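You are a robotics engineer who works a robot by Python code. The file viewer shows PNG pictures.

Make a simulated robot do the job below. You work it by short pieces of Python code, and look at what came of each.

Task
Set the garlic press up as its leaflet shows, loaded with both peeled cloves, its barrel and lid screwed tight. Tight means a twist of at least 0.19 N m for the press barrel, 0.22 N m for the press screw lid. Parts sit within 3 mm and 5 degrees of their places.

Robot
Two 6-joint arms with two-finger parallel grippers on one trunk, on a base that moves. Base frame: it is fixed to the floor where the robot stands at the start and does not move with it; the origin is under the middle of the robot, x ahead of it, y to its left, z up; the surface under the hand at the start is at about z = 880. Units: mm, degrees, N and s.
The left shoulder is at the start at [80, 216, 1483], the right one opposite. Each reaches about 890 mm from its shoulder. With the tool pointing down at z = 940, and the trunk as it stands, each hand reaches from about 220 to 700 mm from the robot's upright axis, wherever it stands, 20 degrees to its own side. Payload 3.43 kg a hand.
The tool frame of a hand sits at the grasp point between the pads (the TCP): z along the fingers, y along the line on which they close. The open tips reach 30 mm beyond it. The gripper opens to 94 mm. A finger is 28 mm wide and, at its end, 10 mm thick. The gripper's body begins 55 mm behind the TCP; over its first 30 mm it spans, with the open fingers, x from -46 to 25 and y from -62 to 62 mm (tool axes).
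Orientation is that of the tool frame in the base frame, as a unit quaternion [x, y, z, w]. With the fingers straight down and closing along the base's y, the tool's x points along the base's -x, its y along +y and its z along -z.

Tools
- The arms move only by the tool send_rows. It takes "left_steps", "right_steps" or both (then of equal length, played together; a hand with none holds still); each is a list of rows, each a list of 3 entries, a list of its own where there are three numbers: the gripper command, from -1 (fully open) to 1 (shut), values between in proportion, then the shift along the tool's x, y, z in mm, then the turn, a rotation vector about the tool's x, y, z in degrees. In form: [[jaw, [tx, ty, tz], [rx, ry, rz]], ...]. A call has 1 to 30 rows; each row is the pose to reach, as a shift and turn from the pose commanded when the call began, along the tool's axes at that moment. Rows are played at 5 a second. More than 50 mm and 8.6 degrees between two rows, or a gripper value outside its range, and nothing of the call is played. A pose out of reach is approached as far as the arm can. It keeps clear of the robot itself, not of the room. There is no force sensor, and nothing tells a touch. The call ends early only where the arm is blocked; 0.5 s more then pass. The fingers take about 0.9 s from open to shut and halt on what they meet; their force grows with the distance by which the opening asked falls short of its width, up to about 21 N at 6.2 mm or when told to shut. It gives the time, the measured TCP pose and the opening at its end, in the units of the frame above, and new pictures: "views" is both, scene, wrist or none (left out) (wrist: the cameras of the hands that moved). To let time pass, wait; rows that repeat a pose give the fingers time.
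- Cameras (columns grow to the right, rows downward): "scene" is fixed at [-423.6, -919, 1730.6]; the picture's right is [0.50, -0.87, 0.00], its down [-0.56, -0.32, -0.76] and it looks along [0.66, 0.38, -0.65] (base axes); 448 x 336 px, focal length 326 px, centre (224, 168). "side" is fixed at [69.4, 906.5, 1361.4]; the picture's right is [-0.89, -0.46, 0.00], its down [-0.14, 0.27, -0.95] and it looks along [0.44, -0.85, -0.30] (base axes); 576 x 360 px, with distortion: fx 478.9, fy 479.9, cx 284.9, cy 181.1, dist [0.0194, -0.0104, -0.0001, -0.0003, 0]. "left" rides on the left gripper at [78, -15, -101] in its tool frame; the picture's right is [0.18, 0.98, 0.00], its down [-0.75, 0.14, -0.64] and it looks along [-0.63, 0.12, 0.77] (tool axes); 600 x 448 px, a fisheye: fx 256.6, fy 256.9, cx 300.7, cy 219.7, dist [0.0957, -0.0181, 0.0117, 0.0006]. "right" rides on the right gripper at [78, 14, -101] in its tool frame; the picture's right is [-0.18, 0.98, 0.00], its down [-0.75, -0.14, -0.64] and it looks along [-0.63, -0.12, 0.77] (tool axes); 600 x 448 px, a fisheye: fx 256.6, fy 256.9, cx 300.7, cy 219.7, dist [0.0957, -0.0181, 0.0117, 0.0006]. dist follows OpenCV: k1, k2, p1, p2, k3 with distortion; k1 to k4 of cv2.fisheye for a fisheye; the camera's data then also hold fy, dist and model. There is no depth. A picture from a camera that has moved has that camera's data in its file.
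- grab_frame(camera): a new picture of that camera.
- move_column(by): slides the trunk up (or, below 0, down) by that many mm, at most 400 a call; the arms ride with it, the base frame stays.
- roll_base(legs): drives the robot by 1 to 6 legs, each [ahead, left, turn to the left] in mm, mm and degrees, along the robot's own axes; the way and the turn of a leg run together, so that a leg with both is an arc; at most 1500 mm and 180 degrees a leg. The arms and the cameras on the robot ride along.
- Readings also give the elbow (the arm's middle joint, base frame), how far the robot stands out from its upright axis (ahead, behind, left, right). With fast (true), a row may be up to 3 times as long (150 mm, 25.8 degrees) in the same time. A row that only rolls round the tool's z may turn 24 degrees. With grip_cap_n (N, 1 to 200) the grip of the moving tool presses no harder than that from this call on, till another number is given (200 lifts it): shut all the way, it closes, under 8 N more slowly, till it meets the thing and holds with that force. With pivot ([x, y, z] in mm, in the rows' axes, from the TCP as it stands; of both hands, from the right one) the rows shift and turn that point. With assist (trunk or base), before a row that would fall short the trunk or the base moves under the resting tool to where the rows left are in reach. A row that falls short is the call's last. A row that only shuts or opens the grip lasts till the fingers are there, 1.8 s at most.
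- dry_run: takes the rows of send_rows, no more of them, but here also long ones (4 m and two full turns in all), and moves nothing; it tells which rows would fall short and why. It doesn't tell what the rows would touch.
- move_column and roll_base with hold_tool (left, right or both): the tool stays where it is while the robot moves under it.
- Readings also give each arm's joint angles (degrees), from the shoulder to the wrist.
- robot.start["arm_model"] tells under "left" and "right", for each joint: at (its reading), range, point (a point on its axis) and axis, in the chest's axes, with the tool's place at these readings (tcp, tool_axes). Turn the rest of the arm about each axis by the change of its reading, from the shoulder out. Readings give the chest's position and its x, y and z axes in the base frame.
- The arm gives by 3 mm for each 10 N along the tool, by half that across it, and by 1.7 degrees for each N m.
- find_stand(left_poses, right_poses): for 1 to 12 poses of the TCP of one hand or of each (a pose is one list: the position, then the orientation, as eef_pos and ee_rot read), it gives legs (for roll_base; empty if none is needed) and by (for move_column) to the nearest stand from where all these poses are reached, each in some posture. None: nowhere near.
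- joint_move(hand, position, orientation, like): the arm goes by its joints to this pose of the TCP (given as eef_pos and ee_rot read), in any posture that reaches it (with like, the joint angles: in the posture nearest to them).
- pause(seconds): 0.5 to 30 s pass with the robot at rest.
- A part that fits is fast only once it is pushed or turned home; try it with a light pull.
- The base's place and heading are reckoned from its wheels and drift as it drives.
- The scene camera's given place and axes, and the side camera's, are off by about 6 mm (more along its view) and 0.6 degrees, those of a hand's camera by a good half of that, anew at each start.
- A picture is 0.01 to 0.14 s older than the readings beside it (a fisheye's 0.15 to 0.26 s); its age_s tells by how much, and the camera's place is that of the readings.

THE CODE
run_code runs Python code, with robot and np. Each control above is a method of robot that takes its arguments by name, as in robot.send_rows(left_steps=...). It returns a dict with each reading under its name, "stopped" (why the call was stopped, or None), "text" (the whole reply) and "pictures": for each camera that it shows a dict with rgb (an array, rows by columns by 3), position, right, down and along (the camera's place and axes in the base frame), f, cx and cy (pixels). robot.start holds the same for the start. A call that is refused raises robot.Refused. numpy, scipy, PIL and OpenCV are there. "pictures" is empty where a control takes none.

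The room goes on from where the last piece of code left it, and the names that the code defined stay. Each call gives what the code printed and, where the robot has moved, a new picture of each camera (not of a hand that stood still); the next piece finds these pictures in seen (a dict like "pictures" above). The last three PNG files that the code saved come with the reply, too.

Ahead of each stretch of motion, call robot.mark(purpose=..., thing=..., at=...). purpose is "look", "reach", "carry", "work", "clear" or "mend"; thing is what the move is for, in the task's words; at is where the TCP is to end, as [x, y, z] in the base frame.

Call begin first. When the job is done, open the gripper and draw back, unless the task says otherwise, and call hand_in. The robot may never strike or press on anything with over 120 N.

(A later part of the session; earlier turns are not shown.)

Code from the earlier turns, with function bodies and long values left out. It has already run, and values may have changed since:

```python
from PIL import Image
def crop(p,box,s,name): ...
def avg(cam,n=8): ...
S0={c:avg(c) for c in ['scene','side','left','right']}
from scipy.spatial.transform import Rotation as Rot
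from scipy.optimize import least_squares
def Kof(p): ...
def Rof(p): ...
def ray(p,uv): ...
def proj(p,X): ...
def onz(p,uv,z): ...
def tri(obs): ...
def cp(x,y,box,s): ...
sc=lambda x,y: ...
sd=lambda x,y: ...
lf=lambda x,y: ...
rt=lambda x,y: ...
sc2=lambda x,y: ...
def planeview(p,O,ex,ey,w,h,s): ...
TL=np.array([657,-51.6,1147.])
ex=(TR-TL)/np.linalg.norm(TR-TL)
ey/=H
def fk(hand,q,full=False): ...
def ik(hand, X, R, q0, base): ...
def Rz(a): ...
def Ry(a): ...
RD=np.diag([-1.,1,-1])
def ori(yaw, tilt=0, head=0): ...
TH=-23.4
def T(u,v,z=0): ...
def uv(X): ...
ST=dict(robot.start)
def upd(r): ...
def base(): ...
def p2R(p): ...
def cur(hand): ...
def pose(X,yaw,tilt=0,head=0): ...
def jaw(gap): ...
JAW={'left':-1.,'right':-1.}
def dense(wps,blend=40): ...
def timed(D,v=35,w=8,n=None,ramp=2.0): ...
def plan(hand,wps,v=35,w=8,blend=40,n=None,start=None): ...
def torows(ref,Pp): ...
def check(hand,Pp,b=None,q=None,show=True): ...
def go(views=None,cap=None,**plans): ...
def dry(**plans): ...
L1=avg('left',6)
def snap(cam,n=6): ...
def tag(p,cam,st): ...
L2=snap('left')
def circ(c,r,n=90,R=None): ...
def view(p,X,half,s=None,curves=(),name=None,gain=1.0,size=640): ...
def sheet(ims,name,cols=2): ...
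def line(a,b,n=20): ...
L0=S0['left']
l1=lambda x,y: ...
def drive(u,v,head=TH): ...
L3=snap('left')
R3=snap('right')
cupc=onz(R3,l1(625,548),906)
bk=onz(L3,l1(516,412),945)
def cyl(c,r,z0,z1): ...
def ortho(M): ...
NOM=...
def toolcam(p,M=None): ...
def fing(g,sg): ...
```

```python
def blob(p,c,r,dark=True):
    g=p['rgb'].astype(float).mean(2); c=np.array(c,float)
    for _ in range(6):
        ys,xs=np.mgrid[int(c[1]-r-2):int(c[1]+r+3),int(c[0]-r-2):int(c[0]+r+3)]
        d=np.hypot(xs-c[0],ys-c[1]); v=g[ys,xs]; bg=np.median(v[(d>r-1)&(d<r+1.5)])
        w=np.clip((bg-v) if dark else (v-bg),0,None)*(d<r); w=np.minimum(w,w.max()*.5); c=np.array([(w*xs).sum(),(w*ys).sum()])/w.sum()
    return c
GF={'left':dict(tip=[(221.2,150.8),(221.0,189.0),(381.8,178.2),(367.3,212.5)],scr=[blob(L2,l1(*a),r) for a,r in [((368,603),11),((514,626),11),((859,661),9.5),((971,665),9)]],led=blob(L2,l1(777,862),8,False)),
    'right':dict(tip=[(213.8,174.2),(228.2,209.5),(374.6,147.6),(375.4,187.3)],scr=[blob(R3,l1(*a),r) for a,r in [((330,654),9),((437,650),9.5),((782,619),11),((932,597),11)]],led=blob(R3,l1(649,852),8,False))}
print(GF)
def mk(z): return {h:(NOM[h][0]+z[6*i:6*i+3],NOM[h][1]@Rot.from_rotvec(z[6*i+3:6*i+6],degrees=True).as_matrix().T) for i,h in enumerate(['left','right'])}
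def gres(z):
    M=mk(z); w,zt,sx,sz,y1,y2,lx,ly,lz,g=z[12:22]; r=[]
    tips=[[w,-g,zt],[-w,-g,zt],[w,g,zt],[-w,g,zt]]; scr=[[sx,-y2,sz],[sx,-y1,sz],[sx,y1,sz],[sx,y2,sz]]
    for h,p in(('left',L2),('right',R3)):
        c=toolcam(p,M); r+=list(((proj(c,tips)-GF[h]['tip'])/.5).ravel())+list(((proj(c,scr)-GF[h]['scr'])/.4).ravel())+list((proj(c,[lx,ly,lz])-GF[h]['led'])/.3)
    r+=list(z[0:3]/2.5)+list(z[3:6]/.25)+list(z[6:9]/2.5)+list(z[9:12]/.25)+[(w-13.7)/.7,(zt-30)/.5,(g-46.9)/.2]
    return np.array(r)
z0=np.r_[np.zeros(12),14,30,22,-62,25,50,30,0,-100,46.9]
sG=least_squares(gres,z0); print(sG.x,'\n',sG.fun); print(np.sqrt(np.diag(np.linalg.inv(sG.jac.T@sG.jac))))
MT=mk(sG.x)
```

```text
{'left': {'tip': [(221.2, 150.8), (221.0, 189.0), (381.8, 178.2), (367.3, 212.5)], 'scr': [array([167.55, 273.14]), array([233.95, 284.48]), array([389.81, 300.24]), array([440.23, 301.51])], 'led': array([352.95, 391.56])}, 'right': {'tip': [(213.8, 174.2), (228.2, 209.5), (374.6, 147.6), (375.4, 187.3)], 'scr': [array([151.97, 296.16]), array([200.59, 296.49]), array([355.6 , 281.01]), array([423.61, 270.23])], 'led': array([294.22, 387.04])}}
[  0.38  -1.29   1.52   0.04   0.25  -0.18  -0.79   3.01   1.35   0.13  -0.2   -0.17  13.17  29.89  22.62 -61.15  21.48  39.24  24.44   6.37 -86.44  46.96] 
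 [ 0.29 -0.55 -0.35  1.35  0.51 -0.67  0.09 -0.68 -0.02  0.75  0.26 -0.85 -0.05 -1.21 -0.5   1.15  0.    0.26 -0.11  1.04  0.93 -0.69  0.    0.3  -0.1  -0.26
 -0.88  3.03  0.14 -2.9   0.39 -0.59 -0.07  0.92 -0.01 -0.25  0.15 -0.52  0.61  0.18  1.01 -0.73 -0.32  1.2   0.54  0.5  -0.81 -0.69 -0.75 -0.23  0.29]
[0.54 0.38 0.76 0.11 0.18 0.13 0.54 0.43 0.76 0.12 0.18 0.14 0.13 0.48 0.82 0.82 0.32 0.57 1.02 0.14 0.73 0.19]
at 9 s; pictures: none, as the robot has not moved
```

```python
GIV={'left':np.array([78.,-14.6,-100.8]),'right':np.array([78.,14.4,-100.8])}
_cur=cur
E={};EN={}
def R2p(X,R,yawref):
    z=R[:,2]; ax=np.cross([0,0,-1],z); s=np.linalg.norm(ax); ang=np.arctan2(s,-z[2]); rv=ax/s*ang if s>1e-9 else np.zeros(3)
    M=Rot.from_rotvec(-rv).as_matrix()@R@RD; yaw=np.degrees(np.arctan2(M[1,0],M[0,0])); yaw+=360*np.round((yawref-yaw)/360)
    return np.r_[X,yaw,np.degrees(rv[:2])]
def camtcp(p,yawref):
    h=p['hand']; R=ortho(Rof(p).T@NOM[h][1]); return R2p(p['position']-R@GIV[h],R,yawref)
def place(p,e):
    q=dict(p); t,Rm=MT[p['hand']]; R=p2R(e); q['position']=e[:3]+R@t; q['right'],q['down'],q['along']=Rm@R.T; q['e']=np.array(e); q['raw']=p.get('raw',p); return q
def meas(p):
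    c=camtcp(p,0); r=R2p(p['X'],p['R'],c[3]); return (c+r)/2
def look(h,free=True,n=6):
    p=snap(h,n); r=_cur(h); c=camtcp(p,r[3]); m=(r+c)/2
    if h not in E: E[h]=m; EN[h]=1
    else:
        print(h,'read-cmd',r-E[h],'cam-cmd',c-E[h])
        if free: EN[h]=min(EN[h]+1,4); E[h]=E[h]+(m-E[h])/EN[h]
    return place(p,E[h] if free else m)
def cur(h): return E[h].copy() if h in E else _cur(h)
def go(cap=None,**plans):
    n=max(len(p) for p in plans.values())
    plans={h:np.vstack([p]+[p[-1:]]*(n-len(p))) for h,p in plans.items()}
    k=int(np.ceil(n/30)); cuts=np.linspace(0,n,k+1).round().astype(int)
    for a,b in zip(cuts[:-1],cuts[1:]):
        kw={h+'_steps':torows(cur(h),p[a:b]) for h,p in plans.items()}
        if cap: kw['grip_cap_n']=cap
        r=upd(robot.send_rows(**kw))
        for h,p in plans.items(): E[h]=p[b-1][:6].copy(); JAW[h]=float(p[b-1][6])
        if r['stopped']:
            print('STOPPED',r['text'])
            for h in plans: E[h]=_cur(h); EN[h]=1
            break
    for h,p in plans.items(): print(h,'at',_cur(h),'err',_cur(h)-p[-1][:6],'gap',ST[h+'_finger_gap'],'t',ST['time_s'],'chest z',base()[3],'q',ST[h+'_joint angles'])
    return r
L3=look('left');R3=look('right')
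L0c,L1c,L2c,R0c=[place(p,meas(p)) for p in (L0,L1,L2,S0['right'])]
def cdist(p,c,r,pts,R=None):
    q=proj(p,circ(c,r,721,R)); pts=np.array(pts,float).reshape(-1,2); out=[]
    for a in pts:
        i=np.argmin(((q[:-1]-a)**2).sum(1)); t=q[i+1]-q[i-1 if i else -2]; t/=np.linalg.norm(t); d=a-q[i]; out.append(t[0]*d[1]-t[1]*d[0])
    return np.array(out)
for n,a,b in [('clove near',l1(108,322),l1(820,484)),('clove far',l1(145,378),l1(840,534)),('red div',l1(281,267),l1(1057,388)),('red div2',l1(237,297),l1(1096,428)),('green div',l1(386,279),l1(1146,381)),('leg',l1(818,134),l1(1003,136))]:
    print(n,tri([(L3,a),(R3,b)]))
for n,a,b in [('FR',lf(412,229),l1(467,247)),('FL',lf(628,407),l1(624,337)),('plunger',lf(515,104),l1(570,217)),('barrel top',lf(658,757),l1(665,509))]:
    print(n,tri([(L0c,a),(L1c,b)]))
def f(z):
    c=[z[0],z[1],z[2]];b=[z[0],z[1],z[4]]
    return np.r_[cdist(R3,c,z[3],[(258.3,250),(309.2,250),(284,233.7),(270,236.8),(298,237),(265,262),(304,261)]),cdist(L3,c,z[3],[(13.6,168),(9,176.3),(9,156.5),(2,176)]),
      cdist(R3,b,z[5],[(284,221.8),(272,225.5),(296,225)]),cdist(L3,b,z[5],[(7,135.7),(16,141),(22,153)]),(z[4]-879)/2]
s=least_squares(f,[118,-928,905,27,880,25]); print('cup',s.x,s.fun); CUP=s.x
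def f(z):
    c=[z[0],z[1],z[2]];b=[z[0],z[1],z[4]]
    return np.r_[cdist(L3,c,z[3],[(256,190),(233,210.3),(246,207),(220,208.5),(228,165),(245,170)]),cdist(R3,c,z[3],[(583,229.5),(576.3,223),(581,208),(595,224)]),
      cdist(L3,b,z[5],[(243,130.6),(255,135),(262,149),(229,134)]),cdist(R3,b,z[5],[(558,165.3),(548,170),(540.5,182)]),(z[4]-879)/2]
s=least_squares(f,[236,-592,940,23,880,20]); print('basket',s.x,s.fun); BK=s.x
two=lambda z:[circ(z[:3],z[3]),circ([z[0],z[1],z[4]],z[5])]
sheet([view(R3,CUP[:3],40,curves=two(CUP),gain=1.5),view(L3,CUP[:3],40,curves=two(CUP),gain=1.5),view(L3,BK[:3]-[0,0,25],55,curves=two(BK),gain=1.5),view(R3,BK[:3]-[0,0,25],55,curves=two(BK),gain=1.5)],'a.png')
```

```text
clove near (array([ 147.72, -829.12,  888.64]), array([1.12, 1.12]))
clove far (array([ 187.24, -833.81,  888.38]), array([0.96, 0.96]))
red div (array([ 164.5 , -700.36,  882.6 ]), array([0.67, 0.67]))
red div2 (array([ 162.32, -700.27,  918.39]), array([0.06, 0.06]))
green div (array([ 187.44, -649.38,  884.27]), array([0.57, 0.57]))
leg (array([ 372.27, -276.86,  -22.87]), array([0.51, 0.51]))
FR (array([616.65, 119.65, 883.74]), array([0.06, 0.06]))
FL (array([679.41, 204.86, 884.49]), array([0.82, 0.82]))
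plunger (array([576.05, 185.46, 910.48]), array([0.41, 0.41]))
barrel top (array([782.79, 238.61, 947.03]), array([0.47, 0.47]))
cup [ 123.47 -930.35  902.47   29.14  878.49   24.96] [-0.17 -0.15  0.53 -0.31  0.54 -0.74 -1.74  0.01  0.92  0.05  2.37  0.55 -0.33  0.06 -0.85  0.76 -0.11 -0.25]
basket [ 232.45 -593.5   947.46   24.72  877.09   20.12] [-0.17 -0.29 -0.41  0.06 -0.91  1.15  0.04 -1.36  1.97  1.54 -0.72 -0.04  0.15 -0.07 -0.23  0.66  0.83 -0.96]
at 9 s; pictures: a.png
```

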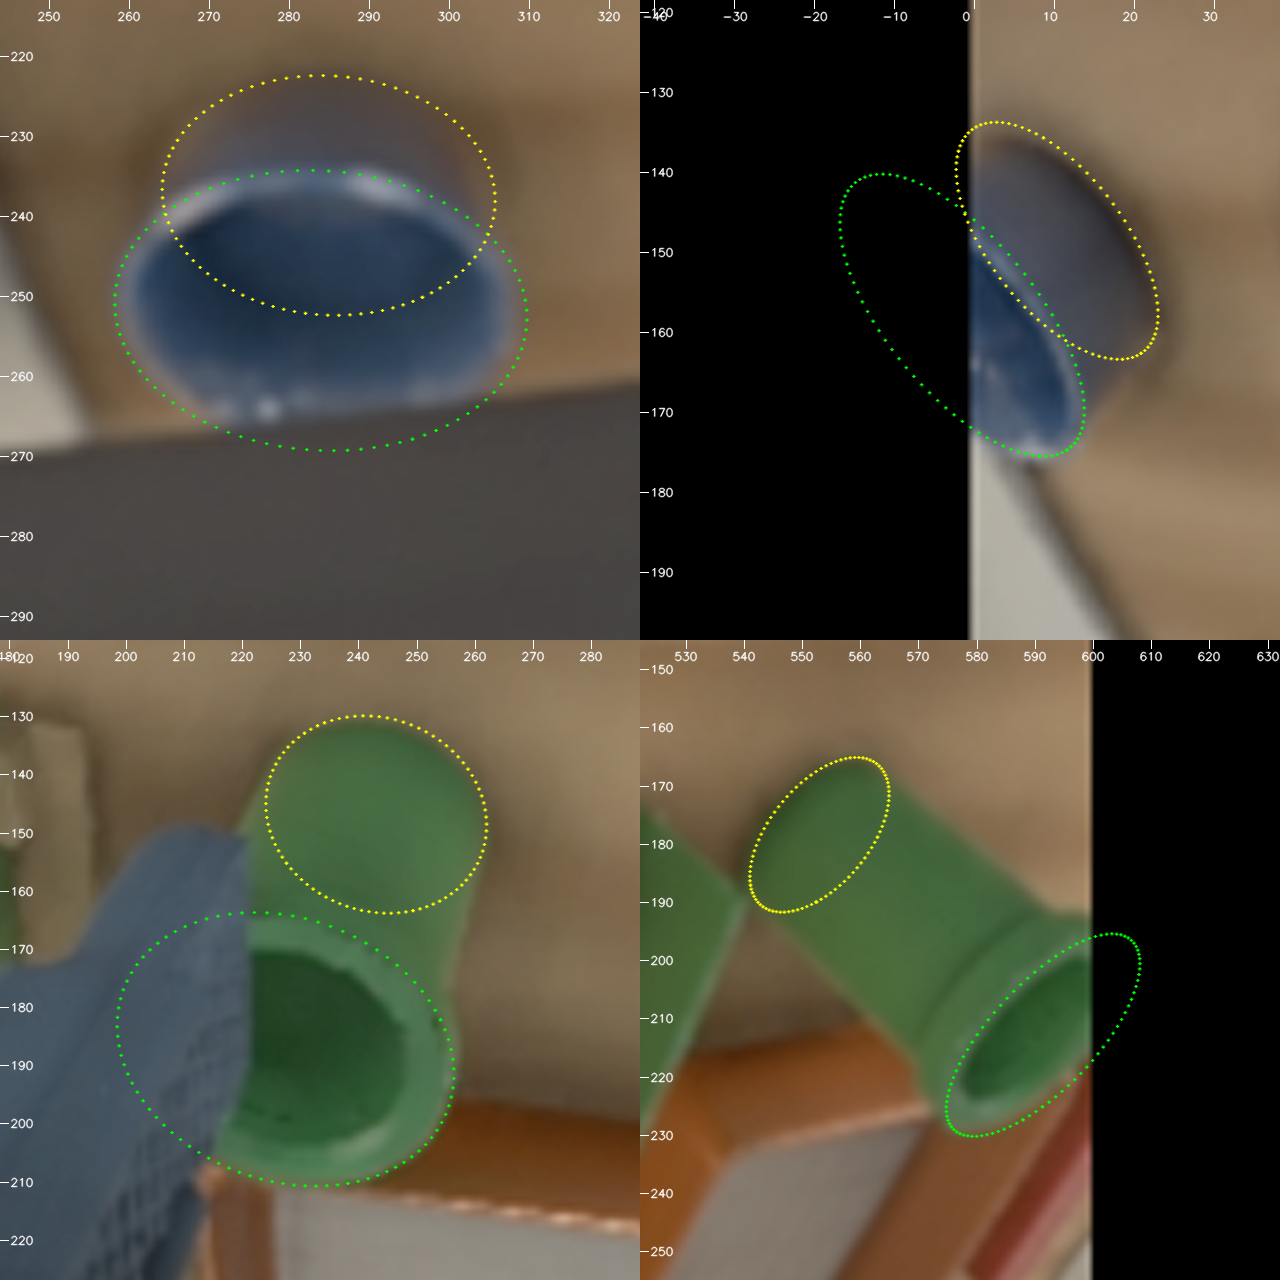

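```python
rc=np.array([689.5,133,952.])
cv=[circ(rc,36.5),circ(rc,24),circ(rc-[0,0,12],36.5)]
sheet([view(L0c,[80,112],40,gain=1.6),view(L1c,[232,188],32,gain=1.6),view(L0c,[80,112],40,curves=cv,gain=1.6),view(L1c,[232,188],32,curves=cv,gain=1.6)],'a.png')
```

```text
at 9 s; pictures: a.png
```

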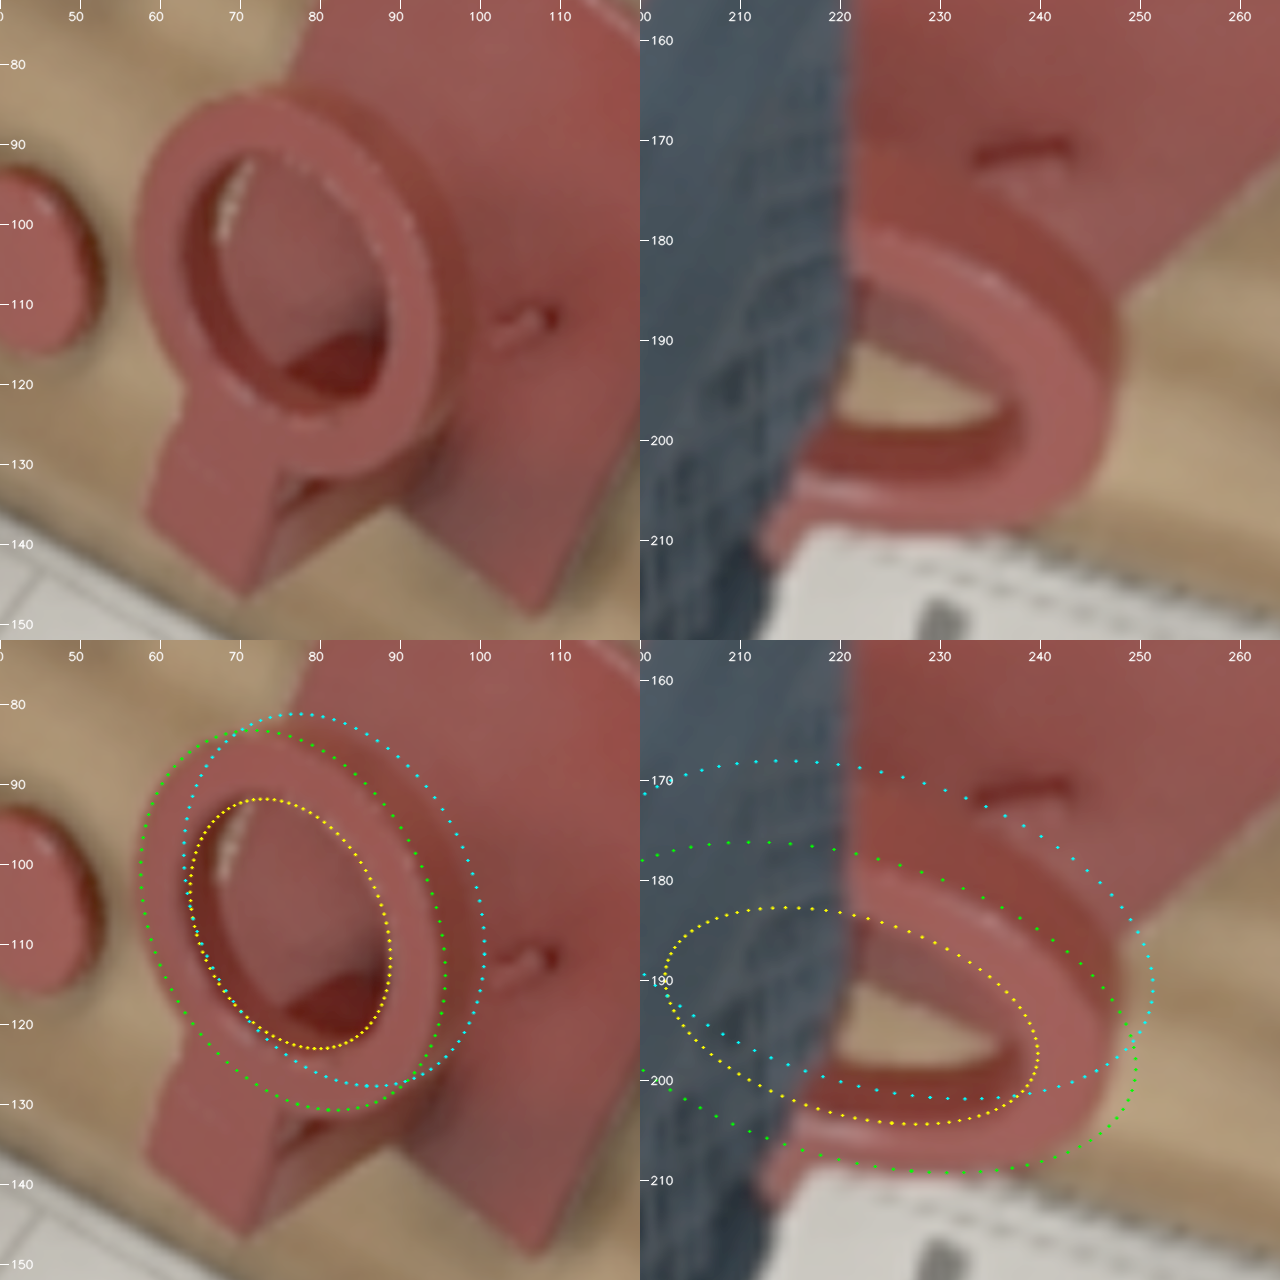

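```python
def tcp_for(C,ori6,off):
    p=np.r_[0,0,0,ori6]; return np.r_[np.array(C,float)-p2R(p)@np.array(off,float),ori6]
def cupgrip(C,h,lean=56,off=(4,0,22)): return tcp_for(C,pose([0,0,0],h+180,lean,h)[3:],off)
qg=[0,0,0,120,0,-60,-170]
for h in [-20,-30,-40,-50,-60,-70]:
    p=cupgrip([CUP[0],CUP[1],902],h); print(h,p,ik('right',p[:3],p2R(p),qg,base()))
print(uv([*base()[:2],0]))
for v in [400,440,480]:
    b=(*T(0,v)[:2],TH,1481.5)
    for d in [0,80]:
        p=cupgrip(np.array([689,132,908])-d*np.array([.805,-.593,-.2]),-36.4); print(v,d,ik('right',p[:3],p2R(p),qg,b))
    p=pose([783,238.6,960],120); print('barrel',ik('right',p[:3],p2R(p),qg,b))
    p=pose([689,132,1105],0); print('top',ik('right',p[:3],p2R(p),[0,20,0,90,0,-110,0],b))
    print('top left',ik('left',p[:3],p2R(p),[0,20,0,90,0,-110,0],b))
```

```text
-20 [ 104.22 -923.35  910.99  160.    -19.15  -52.62] (array([  31.36,  -14.35,    0.  ,   93.45,   48.28,  -39.18, -242.16]), np.float64(1.1005511058393937e-12), np.float64(-70.15977718938578))
-30 [ 105.73 -920.11  910.99  150.    -28.    -48.5 ] (array([  24.36,  -16.57,    0.  ,   95.23,   32.61,  -27.82, -219.61]), np.float64(3.6879492471324025e-13), np.float64(-47.60831836937379))
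-40 [ 107.78 -917.19  910.99  140.    -36.    -42.9 ] (array([  16.31,  -17.32,    0.  ,   95.81,   -0.82,  -22.51, -179.04]), np.float64(2.6831643741271263e-13), np.float64(-7.037411156524598))
-50 [ 110.3  -914.67  910.99  130.    -42.9   -36.  ] (array([   8.28,  -16.51,    0.  ,   95.19,  -33.59,  -28.24, -139.14]), np.float64(2.1351918159881813e-11), np.float64(32.860037300665425))
-60 [ 113.23 -912.62  910.99  120.    -48.5   -28.  ] (array([   1.33,  -14.23,    0.  ,   93.37,  -48.67,  -39.7 , -117.19]), np.float64(2.641799215414133e-13), np.float64(51.768346666725705))
-70 [ 116.46 -911.11  910.99  110.    -52.62  -19.15] (array([  -3.96,  -10.77,    0.  ,   90.39,  -54.61,  -51.84, -104.71]), np.float64(4.041800480810079e-12), np.float64(55.23009397033195))
[  -1.81 -470.19    0.  ]
400 0 (array([ -38.83,   10.11,    0.  ,   68.34,  -55.64,  -52.14, -102.65]), np.float64(1.4696670842706169e-12), np.float64(62.8606581008132))
400 80 (array([ -48.89,    1.84,    0.  ,   81.6 ,  -55.05,  -63.14, -100.8 ]), np.float64(9.871823254030388e-11), np.float64(51.86013535049155))
barrel (array([ -32.42,   57.61,    0.  ,   12.47,    0.  ,  -67.24, -110.98]), np.float64(29.195974544059364), np.float64(10.468014395560006))
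top (array([ -22.81,   35.32,    0.  ,   80.02,   -0.  , -115.36,   -0.59]), np.float64(4.39846250388033e-13), np.float64(-0.35925729977961396))
top left (array([ -23.81,   36.  ,    0.  ,   78.79,    0.01, -114.8 ,   47.22]), np.float64(3.811832520809443e-13), np.float64(0.2004625619762379))
440 0 (array([ -34.13,    5.93,    0.  ,   73.72,  -53.54,  -49.07, -107.37]), np.float64(4.600975469881584e-12), np.float64(64.63220668382827))
440 80 (array([ -44.33,   -2.86,    0.  ,   86.81,  -53.89,  -59.75, -104.27]), np.float64(8.52598019937785e-10), np.float64(55.2526422007875))
barrel (array([ -29.31,   57.07,    0.  ,   12.47,    0.  ,  -68.23, -114.08]), np.float64(13.47154557530818), np.float64(10.468497501136195))
top (array([ -18.81,   33.07,    0.  ,   84.02,   -0.  , -117.11,   -4.59]), np.float64(1.643506213297647e-13), np.float64(-2.1089560579550977))
top left (array([ -27.53,   38.91,    0.  ,   73.5 ,    0.01, -112.42,   50.94]), np.float64(2.5310521163388396e-11), np.float64(2.5774865331729018))
480 0 (array([ -28.84,    2.4 ,    0.  ,   77.98,  -50.97,  -45.39, -112.49]), np.float64(4.15605182581581e-12), np.float64(59.505653110550554))
480 80 (array([ -38.94,   -7.06,    0.  ,   91.08,  -52.38,  -55.5 , -108.15]), np.float64(1.9317346765185383e-09), np.float64(55.91988776824648))
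barrel (array([ -26.01,   54.  ,    0.  ,   17.92,    0.  ,  -71.94, -117.38]), np.float64(3.388602141272671e-10), np.float64(15.92409028954949))
top (array([ -14.61,   31.3 ,    0.  ,   87.12,   -0.  , -118.44,   -8.79]), np.float64(2.4625097830644946e-13), np.float64(-3.437186309255978))
top left (array([ -31.01,   42.44,    0.  ,   66.97,    0.01, -109.41,   54.42]), np.float64(3.116250239843861e-13), np.float64(5.585259398833912))
at 9 s; pictures: none, as the robot has not moved
```

```python
HC=-60
g=cupgrip([CUP[0],CUP[1],902.5],HC); pre=g.copy(); pre[:3]-=p2R(g)[:,2]*55; pre[2]+=10
PR=plan('right',[np.r_[pre,jaw(86)]],w=8.3)
PL=plan('left',[np.r_[pose([BK[0],BK[1],1003],TH),jaw(72)]],n=12)
check('right',PR);check('left',PL); print(pre)
robot.mark(purpose='reach',thing='catch cup and green sieve basket',at=pre[:3].tolist())
go(left=PL,right=PR)
L4=look('left');R4=look('right')
sheet([view(R4,CUP[:3],70,curves=two(CUP),gain=1.4),view(L4,BK[:3]-[0,0,20],70,curves=two(BK),gain=1.4),view(R4,CUP[:3],45,gain=1.4),view(L4,BK[:3]-[0,0,20],55,gain=1.4)],'a.png')
```

```text
right 21 rows; ik err 0.0 least margin (np.float64(3.7), 0, array([  15.85,   -9.74,    0.  ,  121.76,   -0.35, -111.34,  -17.86])) end [  -5.68  -21.29    0.    106.35  -47.91  -48.83 -116.9 ]
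left 12 rows; ik err 0.0 least margin (np.float64(3.6), 0, array([ -25.65,   -0.37,    0.  ,  116.18,   -2.24, -111.37,   24.52])) end [ -28.12   11.67    0.     98.18    0.01 -109.87   28.05]
[  90.43 -873.13  952.24  120.    -48.5   -28.  ]
left at [ 232.8  -593.3  1002.5   -23.54    0.22   -0.05] err [ 0.35  0.2  -0.5  -0.14  0.22 -0.05] gap 72.0 t 13.6 chest z 1482.2 q [-28.3, 11.6, 0.0, 98.2, -0.2, -109.9, 28.0]
right at [  90.5  -873.4   953.1   119.9   -48.58  -27.73] err [ 0.07 -0.27  0.86 -0.1  -0.09  0.27] gap 86.1 t 13.6 chest z 1482.2 q [-5.6, -21.4, 0.0, 106.5, -47.8, -49.0, -117.0]
left read-cmd [ 0.35  0.2  -0.5  -0.14  0.22 -0.05] cam-cmd [ 0.4   2.89 -0.36 -0.12  0.13 -0.06]
right read-cmd [ 0.07 -0.27  0.86 -0.1  -0.09  0.27] cam-cmd [ 0.91  0.71 -0.57  0.03  0.05  0.13]
at 14 s; pictures: scene, right, left, side, a.png
```

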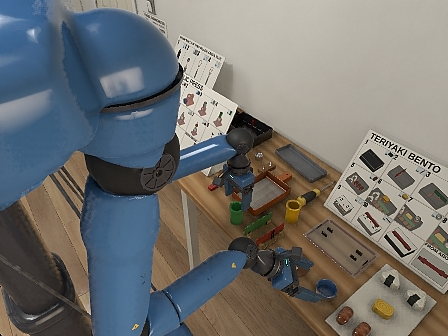

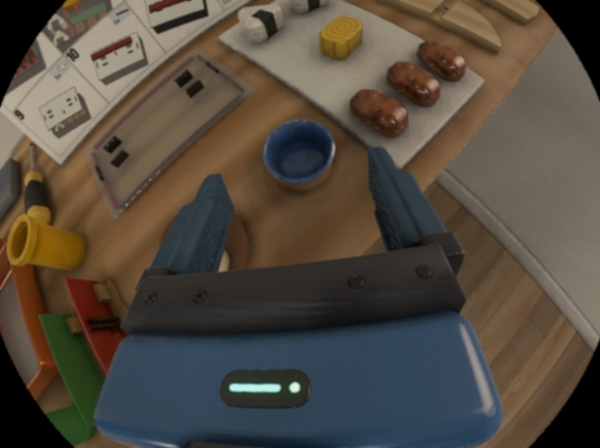

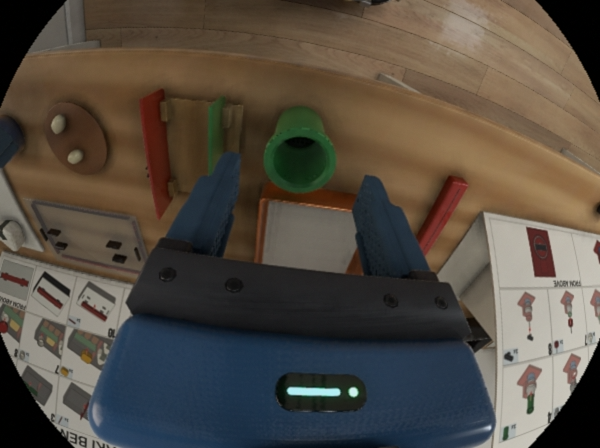

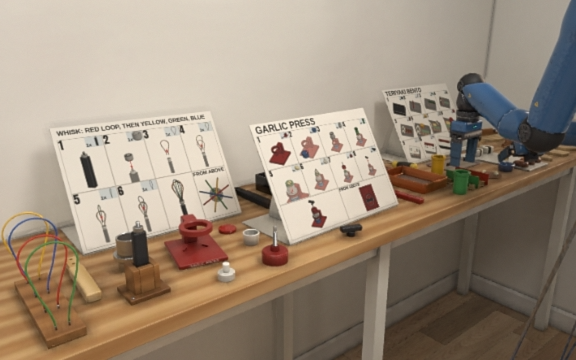

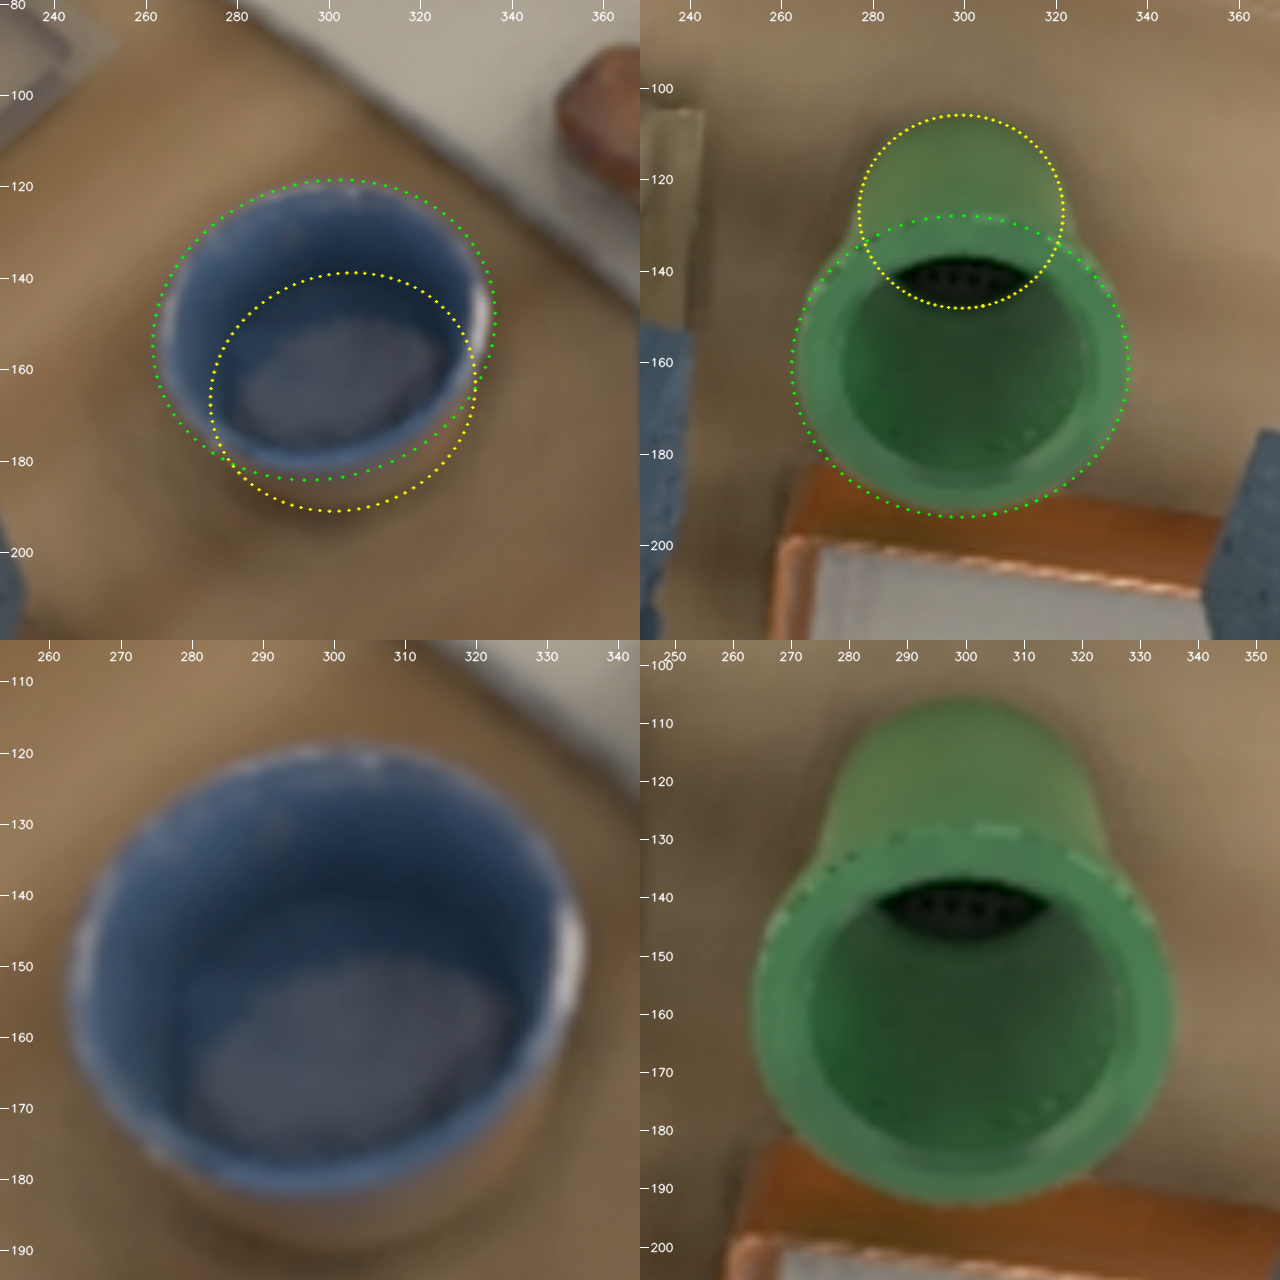

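```python
def f(z):
    c=[z[0],z[1],z[2]];b=[z[0],z[1],z[4]]
    return np.r_[cdist(R3,c,z[3],[(258.3,250),(309.2,250),(284,233.7),(270,236.8),(298,237),(265,262),(304,261)]),.5*cdist(L3,c,z[3],[(13.6,168),(9,176.3),(9,156.5),(2,176)]),
      cdist(R4,c,z[3],[(262.5,154),(335.3,149),(302,118.5),(294,182.5),(274,130),(326,127.5),(274,176.5),(322,173.5)]),
      cdist(R3,b,z[5],[(284,221.8),(272,225.5),(296,225)]),.5*cdist(L3,b,z[5],[(7,135.7),(16,141),(22,153)]),cdist(R4,b,z[5],[(300,190),(287,187),(316,185)]),(z[4]-879)/3]
s=least_squares(f,CUP); print('cup',s.x,s.fun); CUP=s.x
def f(z):
    c=[z[0],z[1],z[2]];b=[z[0],z[1],z[4]]
    return np.r_[cdist(L3,c,z[3],[(256,190),(233,210.3),(246,207),(220,208.5),(228,165),(245,170)]),.5*cdist(R3,c,z[3],[(583,229.5),(576.3,223),(581,208),(595,224)]),
      cdist(L4,c,z[3],[(263.3,160),(335.8,161),(299,193),(300,127.8),(273,183),(326,183)]),cdist(L4,b,z[5],[(300,105.5),(286,110.5),(314,110.5),(278.3,120),(321.3,120)]),
      cdist(L3,b,z[5],[(243,130.6),(255,135),(262,149),(229,134)]),.5*cdist(R3,b,z[5],[(558,165.3),(548,170),(540.5,182)]),(z[4]-879)/3]
s=least_squares(f,BK); print('basket',s.x,s.fun); BK=s.x
sheet([view(R3,l1(272,490),15,size=320),view(R4,(484,81),15,size=320),view(R4,(400,167),15,size=320),view(R3,l1(505,455),15,size=320),
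       view(L3,l1(945,480),15,size=320),view(L4,(485,212),15,size=320),view(R4,(219,38),15,size=320),view(L4,(42,253),15,size=320)],'a.png',4)
print(tri([(R3,l1(272,490)),(R4,(484,81))]),tri([(L3,l1(102,533)),(R4,(219,38)),(L4,(42,253))]))
```

```text
cup [ 124.19 -931.35  900.72   28.71  877.49   24.92] [ 0.11  0.58  0.49 -0.39  0.68 -0.15 -0.8  -0.35  0.67 -0.33  1.55 -0.27  0.01  0.41 -0.4  -0.37  0.01  0.07 -0.1   0.77 -0.25  0.4  -0.4   0.28 -0.25  0.13
  0.3  -0.9  -0.5 ]
basket [ 232.41 -593.05  947.47   24.42  877.95   20.23] [-0.31  0.05 -0.23  0.53 -0.83  1.05  0.14 -0.46  1.11  0.79 -0.2  -0.15 -0.18  0.22  0.03 -0.01  0.21 -0.39  0.12  0.02  0.42 -0.61 -0.12 -0.24  0.12  0.01
  0.62  0.75 -0.35]
(array([  -12.92, -1090.79,   879.13]), array([0.26, 0.26])) (array([  303.11, -1067.02,   881.74]), array([2.64, 1.38, 3.97]))
at 14 s; pictures: a.png
```

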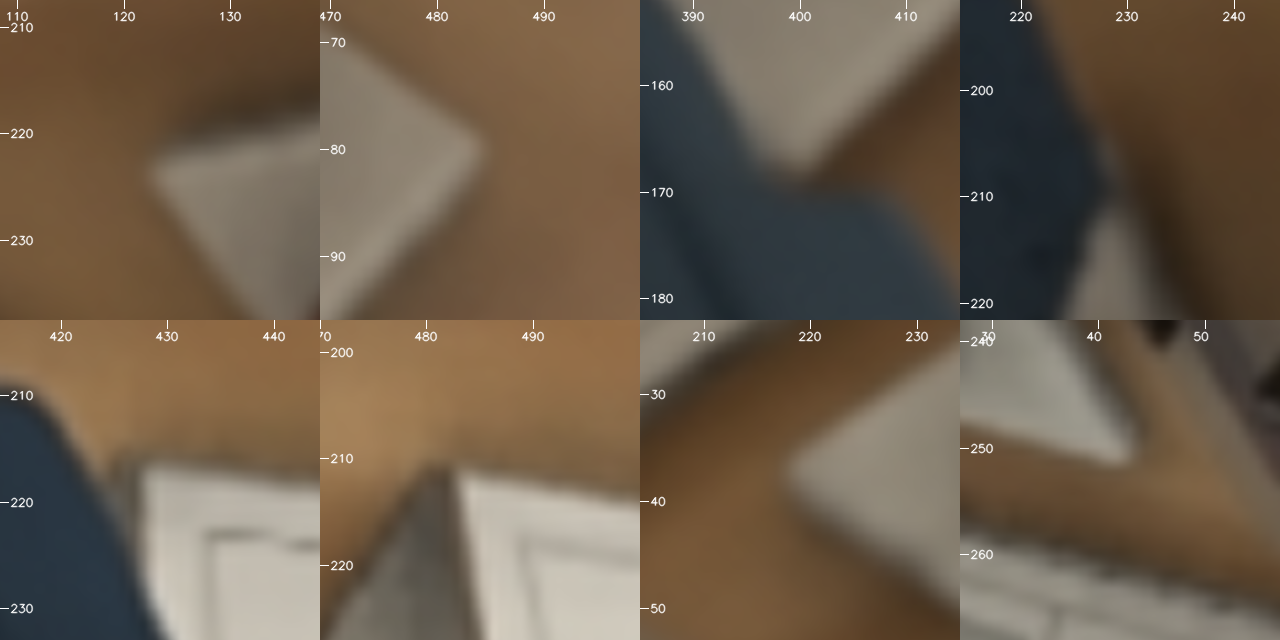

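```python
g=cupgrip([CUP[0],CUP[1],900.7],HC)
PR=plan('right',[np.r_[g,jaw(76)]],v=16,n=7)
PL=plan('left',[np.r_[pose([BK[0],BK[1],969.5],TH),jaw(64)]],v=16,n=7)
def hold(Pp,j,n=1):
    q=Pp[-1].copy(); q[6]=j; return np.vstack([Pp]+[q]*n)
robot.mark(purpose='reach',thing='catch cup and green sieve basket',at=g[:3].tolist())
go(left=hold(PL,1,1),right=hold(PR,1,1),cap=15)
L5=look('left');R5=look('right')
sheet([view(R5,CUP[:3],75,curves=two(CUP),gain=1.4),view(L5,BK[:3]-[0,0,20],75,curves=two(BK),gain=1.4)],'a.png')
```

```text
left at [ 232.6  -592.4   969.9   -23.54   -0.05   -0.22] err [ 0.19  0.65  0.4  -0.14 -0.05 -0.22] gap 48.4 t 17.6 chest z 1482.2 q [-28.4, 10.7, 0.0, 93.5, -0.2, -104.0, 28.2]
right at [ 113.5  -913.    911.4   120.08  -48.47  -27.96] err [-0.45  0.62  1.71  0.08  0.02  0.04] gap 53.6 t 17.6 chest z 1482.2 q [1.5, -14.0, 0.0, 93.1, -48.7, -39.6, -117.3]
left read-cmd [ 0.19  0.65  0.4  -0.14 -0.05 -0.22] cam-cmd [ 0.    0.04  0.66 -0.16 -0.07 -0.1 ]
right read-cmd [-0.45  0.62  1.71  0.08  0.02  0.04] cam-cmd [ 1.48  1.18 -0.35 -0.11 -0.08  0.17]
at 18 s; pictures: scene, right, left, side, a.png
```

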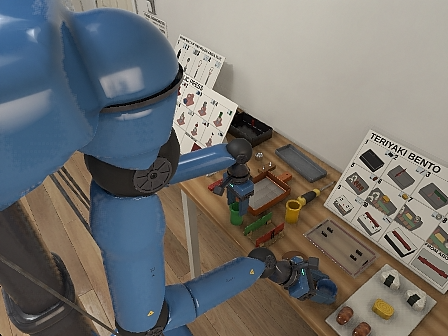

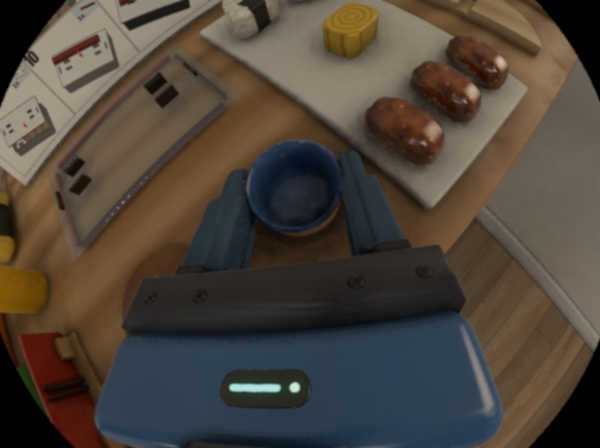

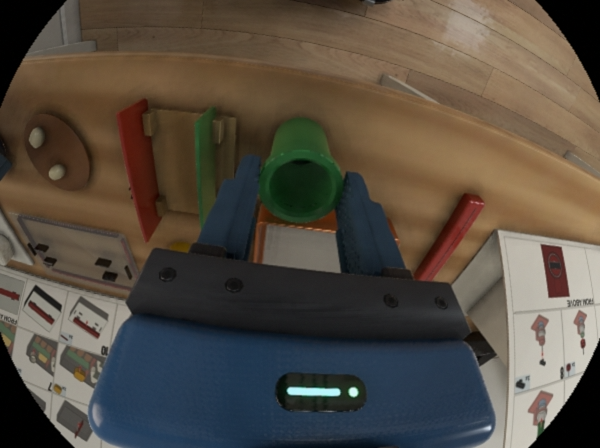

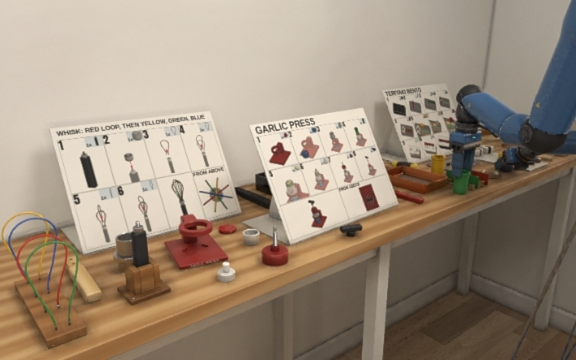

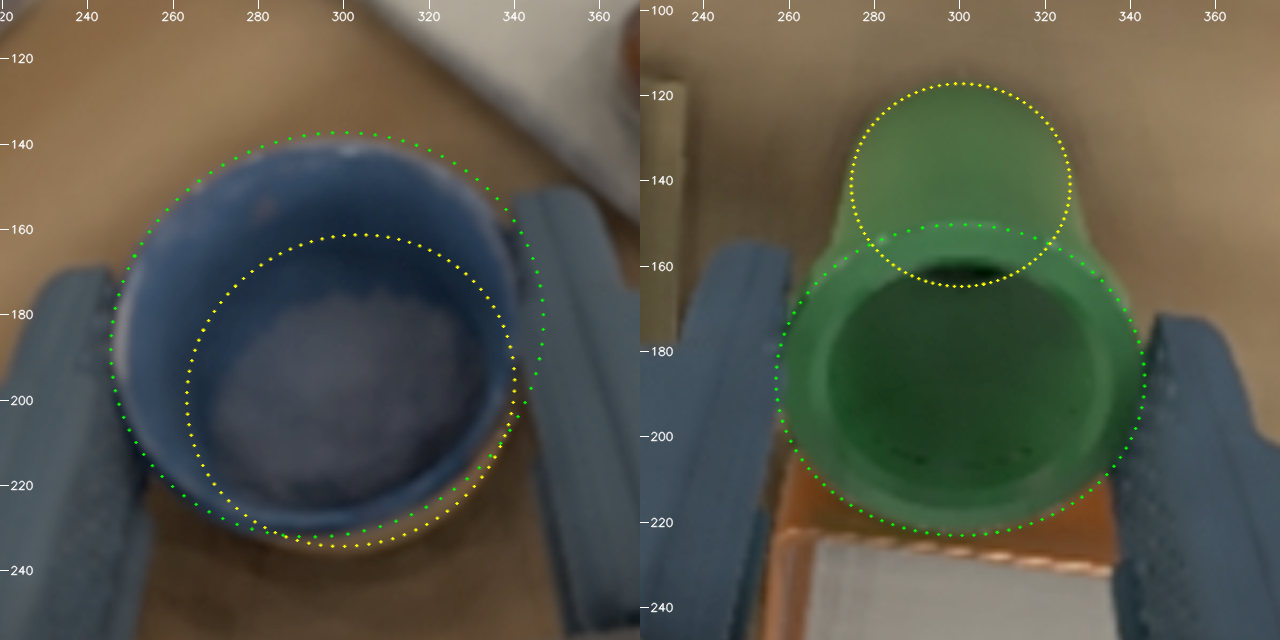

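```python
def RB(x,y,z):
    b=base(); return Rz(b[2])@np.array([x,y,0.])+[b[0],b[1],z]
CUPg=p2R(E['right']).T@(np.array([CUP[0],CUP[1],878.])-E['right'][:3]); UPg=p2R(E['right']).T@[0,0,1.]
r0=cur('right');l0=cur('left')
PR=plan('right',[r0+[0,0,70,0,0,0],pose(RB(385,-150,1005),-36.4+180,56,-36.4)],v=30,blend=45)
PL=plan('left',[l0+[0,0,45,0,0,0],pose(RB(385,40,1012),TH+5),pose(RB(355,210,1003),TH+20)],v=30,blend=25)
check('right',PR);check('left',PL)
dry(left=PL);dry(right=PR)
```

```text
right 11 rows; ik err 0.0 least margin (np.float64(26.3), 10, array([ -36.69,  -29.16,    0.  ,  120.74,  -47.8 ,  -58.7 , -116.7 ])) end [ -36.69  -29.16    0.    120.74  -47.8   -58.7  -116.7 ]
left 12 rows; ik err 0.0 least margin (np.float64(0.9), 5, array([ -25.13,   -1.84,    0.  ,  115.95,    0.01, -114.13,   33.17])) end [  -1.16  -10.86    0.    123.55    0.   -112.7    21.08]
every row is in reach
every row is in reach
at 18 s; pictures: scene, side
```

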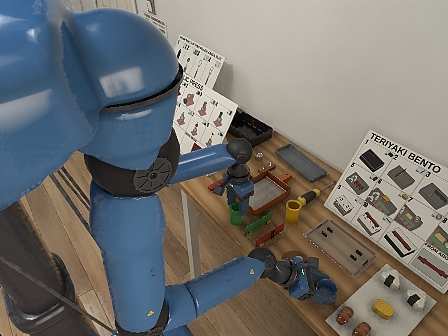

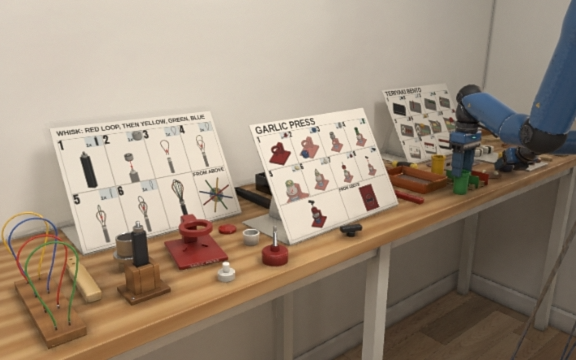

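```python
robot.mark(purpose='carry',thing='catch cup and green sieve basket',at=[670,146,917])
go(left=PL,right=PR)
L6=look('left');R6=look('right')
def held(p,off,up,specs):
    R=p2R(p['e']); o=p['e'][:3]+R@np.array(off,float); n=R@np.array(up,float)
    Q=Rot.align_vectors([n],[[0,0,1.]])[0].as_matrix()
    return [circ(o+n*h,r,90,Q) for h,r in specs]
sheet([view(R6,[297,190],70,curves=held(R6,CUPg,UPg,[(23,27.3),(0,24.5)]),gain=1.4),view(L6,[300,170],70,curves=held(L6,[0,0,91.7],[0,0,-1],[(69.5,24.4),(0,20.2)]),gain=1.4)],'a.png')
```

```text
left at [ 221.8  -376.3  1002.3    -3.55    0.23    0.11] err [ 0.07  0.86 -0.7  -0.15  0.23  0.11] gap 48.4 t 20.4 chest z 1482.2 q [-1.3, -10.9, 0.0, 123.4, -0.2, -112.6, 21.0]
right at [ 105.7  -719.5  1004.9   143.7   -33.01  -45.18] err [-1.09  0.14 -0.1   0.1   0.22 -0.1 ] gap 53.6 t 20.4 chest z 1482.2 q [-36.8, -29.4, 0.0, 120.9, -47.8, -58.6, -116.6]
left read-cmd [ 0.07  0.86 -0.7  -0.15  0.23  0.11] cam-cmd [-0.63  1.05 -2.57 -0.1   0.15  0.14]
right read-cmd [-1.09  0.14 -0.1   0.1   0.22 -0.1 ] cam-cmd [-1.86  0.96 -1.81  0.02  0.25 -0.13]
at 20 s; pictures: scene, right, left, side, a.png
```

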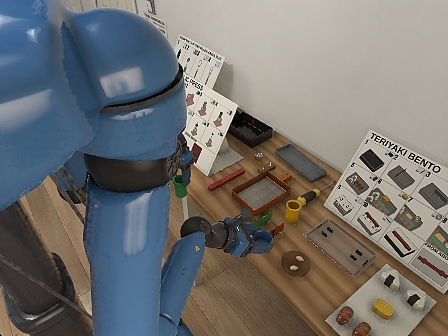

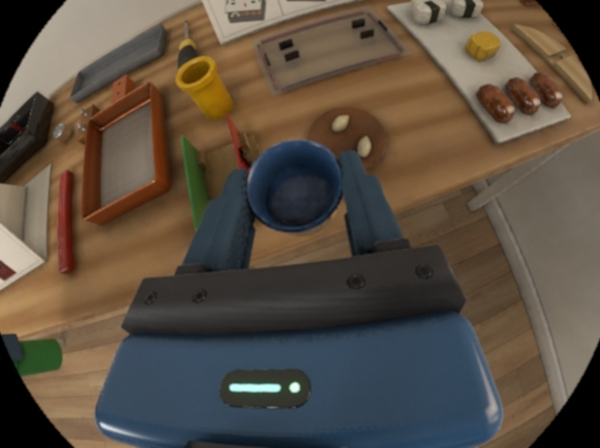

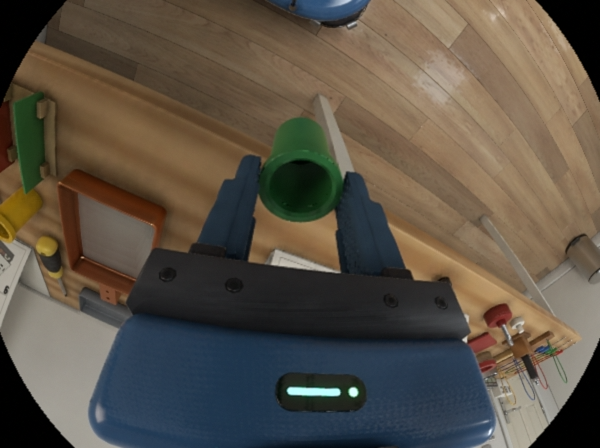

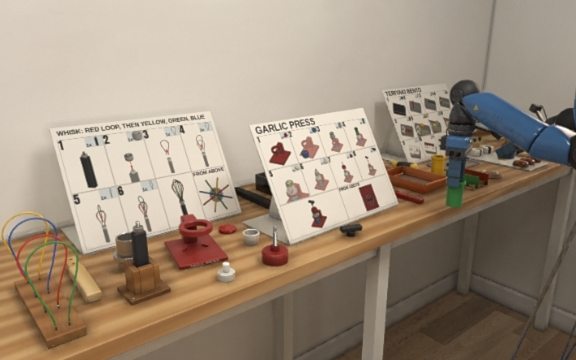

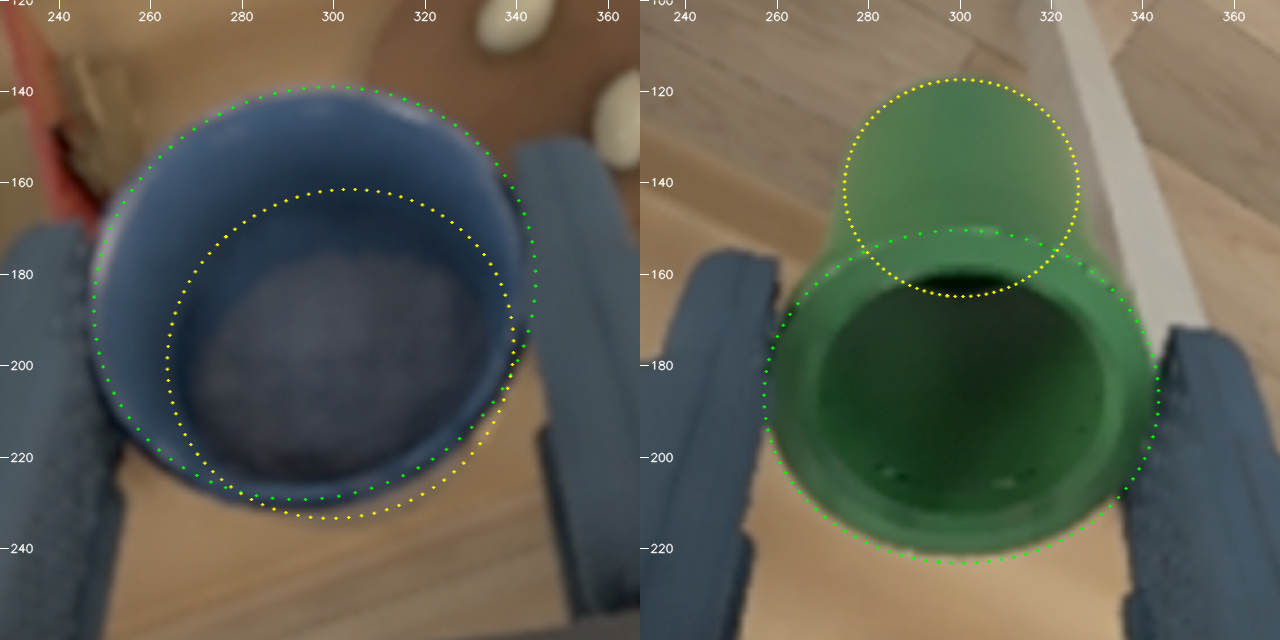

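```python
robot.mark(purpose='carry',thing='catch cup and green sieve basket',at=T(395,350,1005).tolist())
drive(10,500); E.clear()
L7=look('left');R7=look('right');SD7=snap('side')
crop(L7,(0,0,600,448),2.2,'a.png');crop(R7,(0,0,600,448),2.2,'b.png')
```

```text
[ 12.65 964.75   0.  ] -0.29999999999999716
time_s: 26.2
left_eef_pos: [614.1, 504.7, 1001.2]
left_ee_rot: [0.031, 1.0, 0.001, -0.001]
left_finger_gap: 48.4
left_joint angles: [-1.4, -10.9, 0.0, 123.4, -0.2, -112.6, 21.2]
left_elbow: [335.7, 631.0, 1122.6]
right_eef_pos: [498.2, 161.2, 1005.0]
right_ee_rot: [0.839, -0.275, 0.446, 0.146]
right_finger_gap: 53.6
right_joint angles: [-36.8, -29.4, 0.0, 120.9, -47.8, -58.6, -116.6]
right_elbow: [51.4, 187.6, 1147.9]
trunk travel left (down, up): [-814.0, 26.0]
robot x, y, heading: [207.6, 451.6, -23.3]
stands out: [424.0, 395.0, 353.0, 375.0]
chest position: [207.9, 451.8, 1483.1]
chest axes: [[0.9178, -0.397, -0.0002], [0.397, 0.9178, -0.0011], [0.0006, 0.0009, 1.0]]
at 26 s; pictures: scene, right, left, side, a.png, b.png
```

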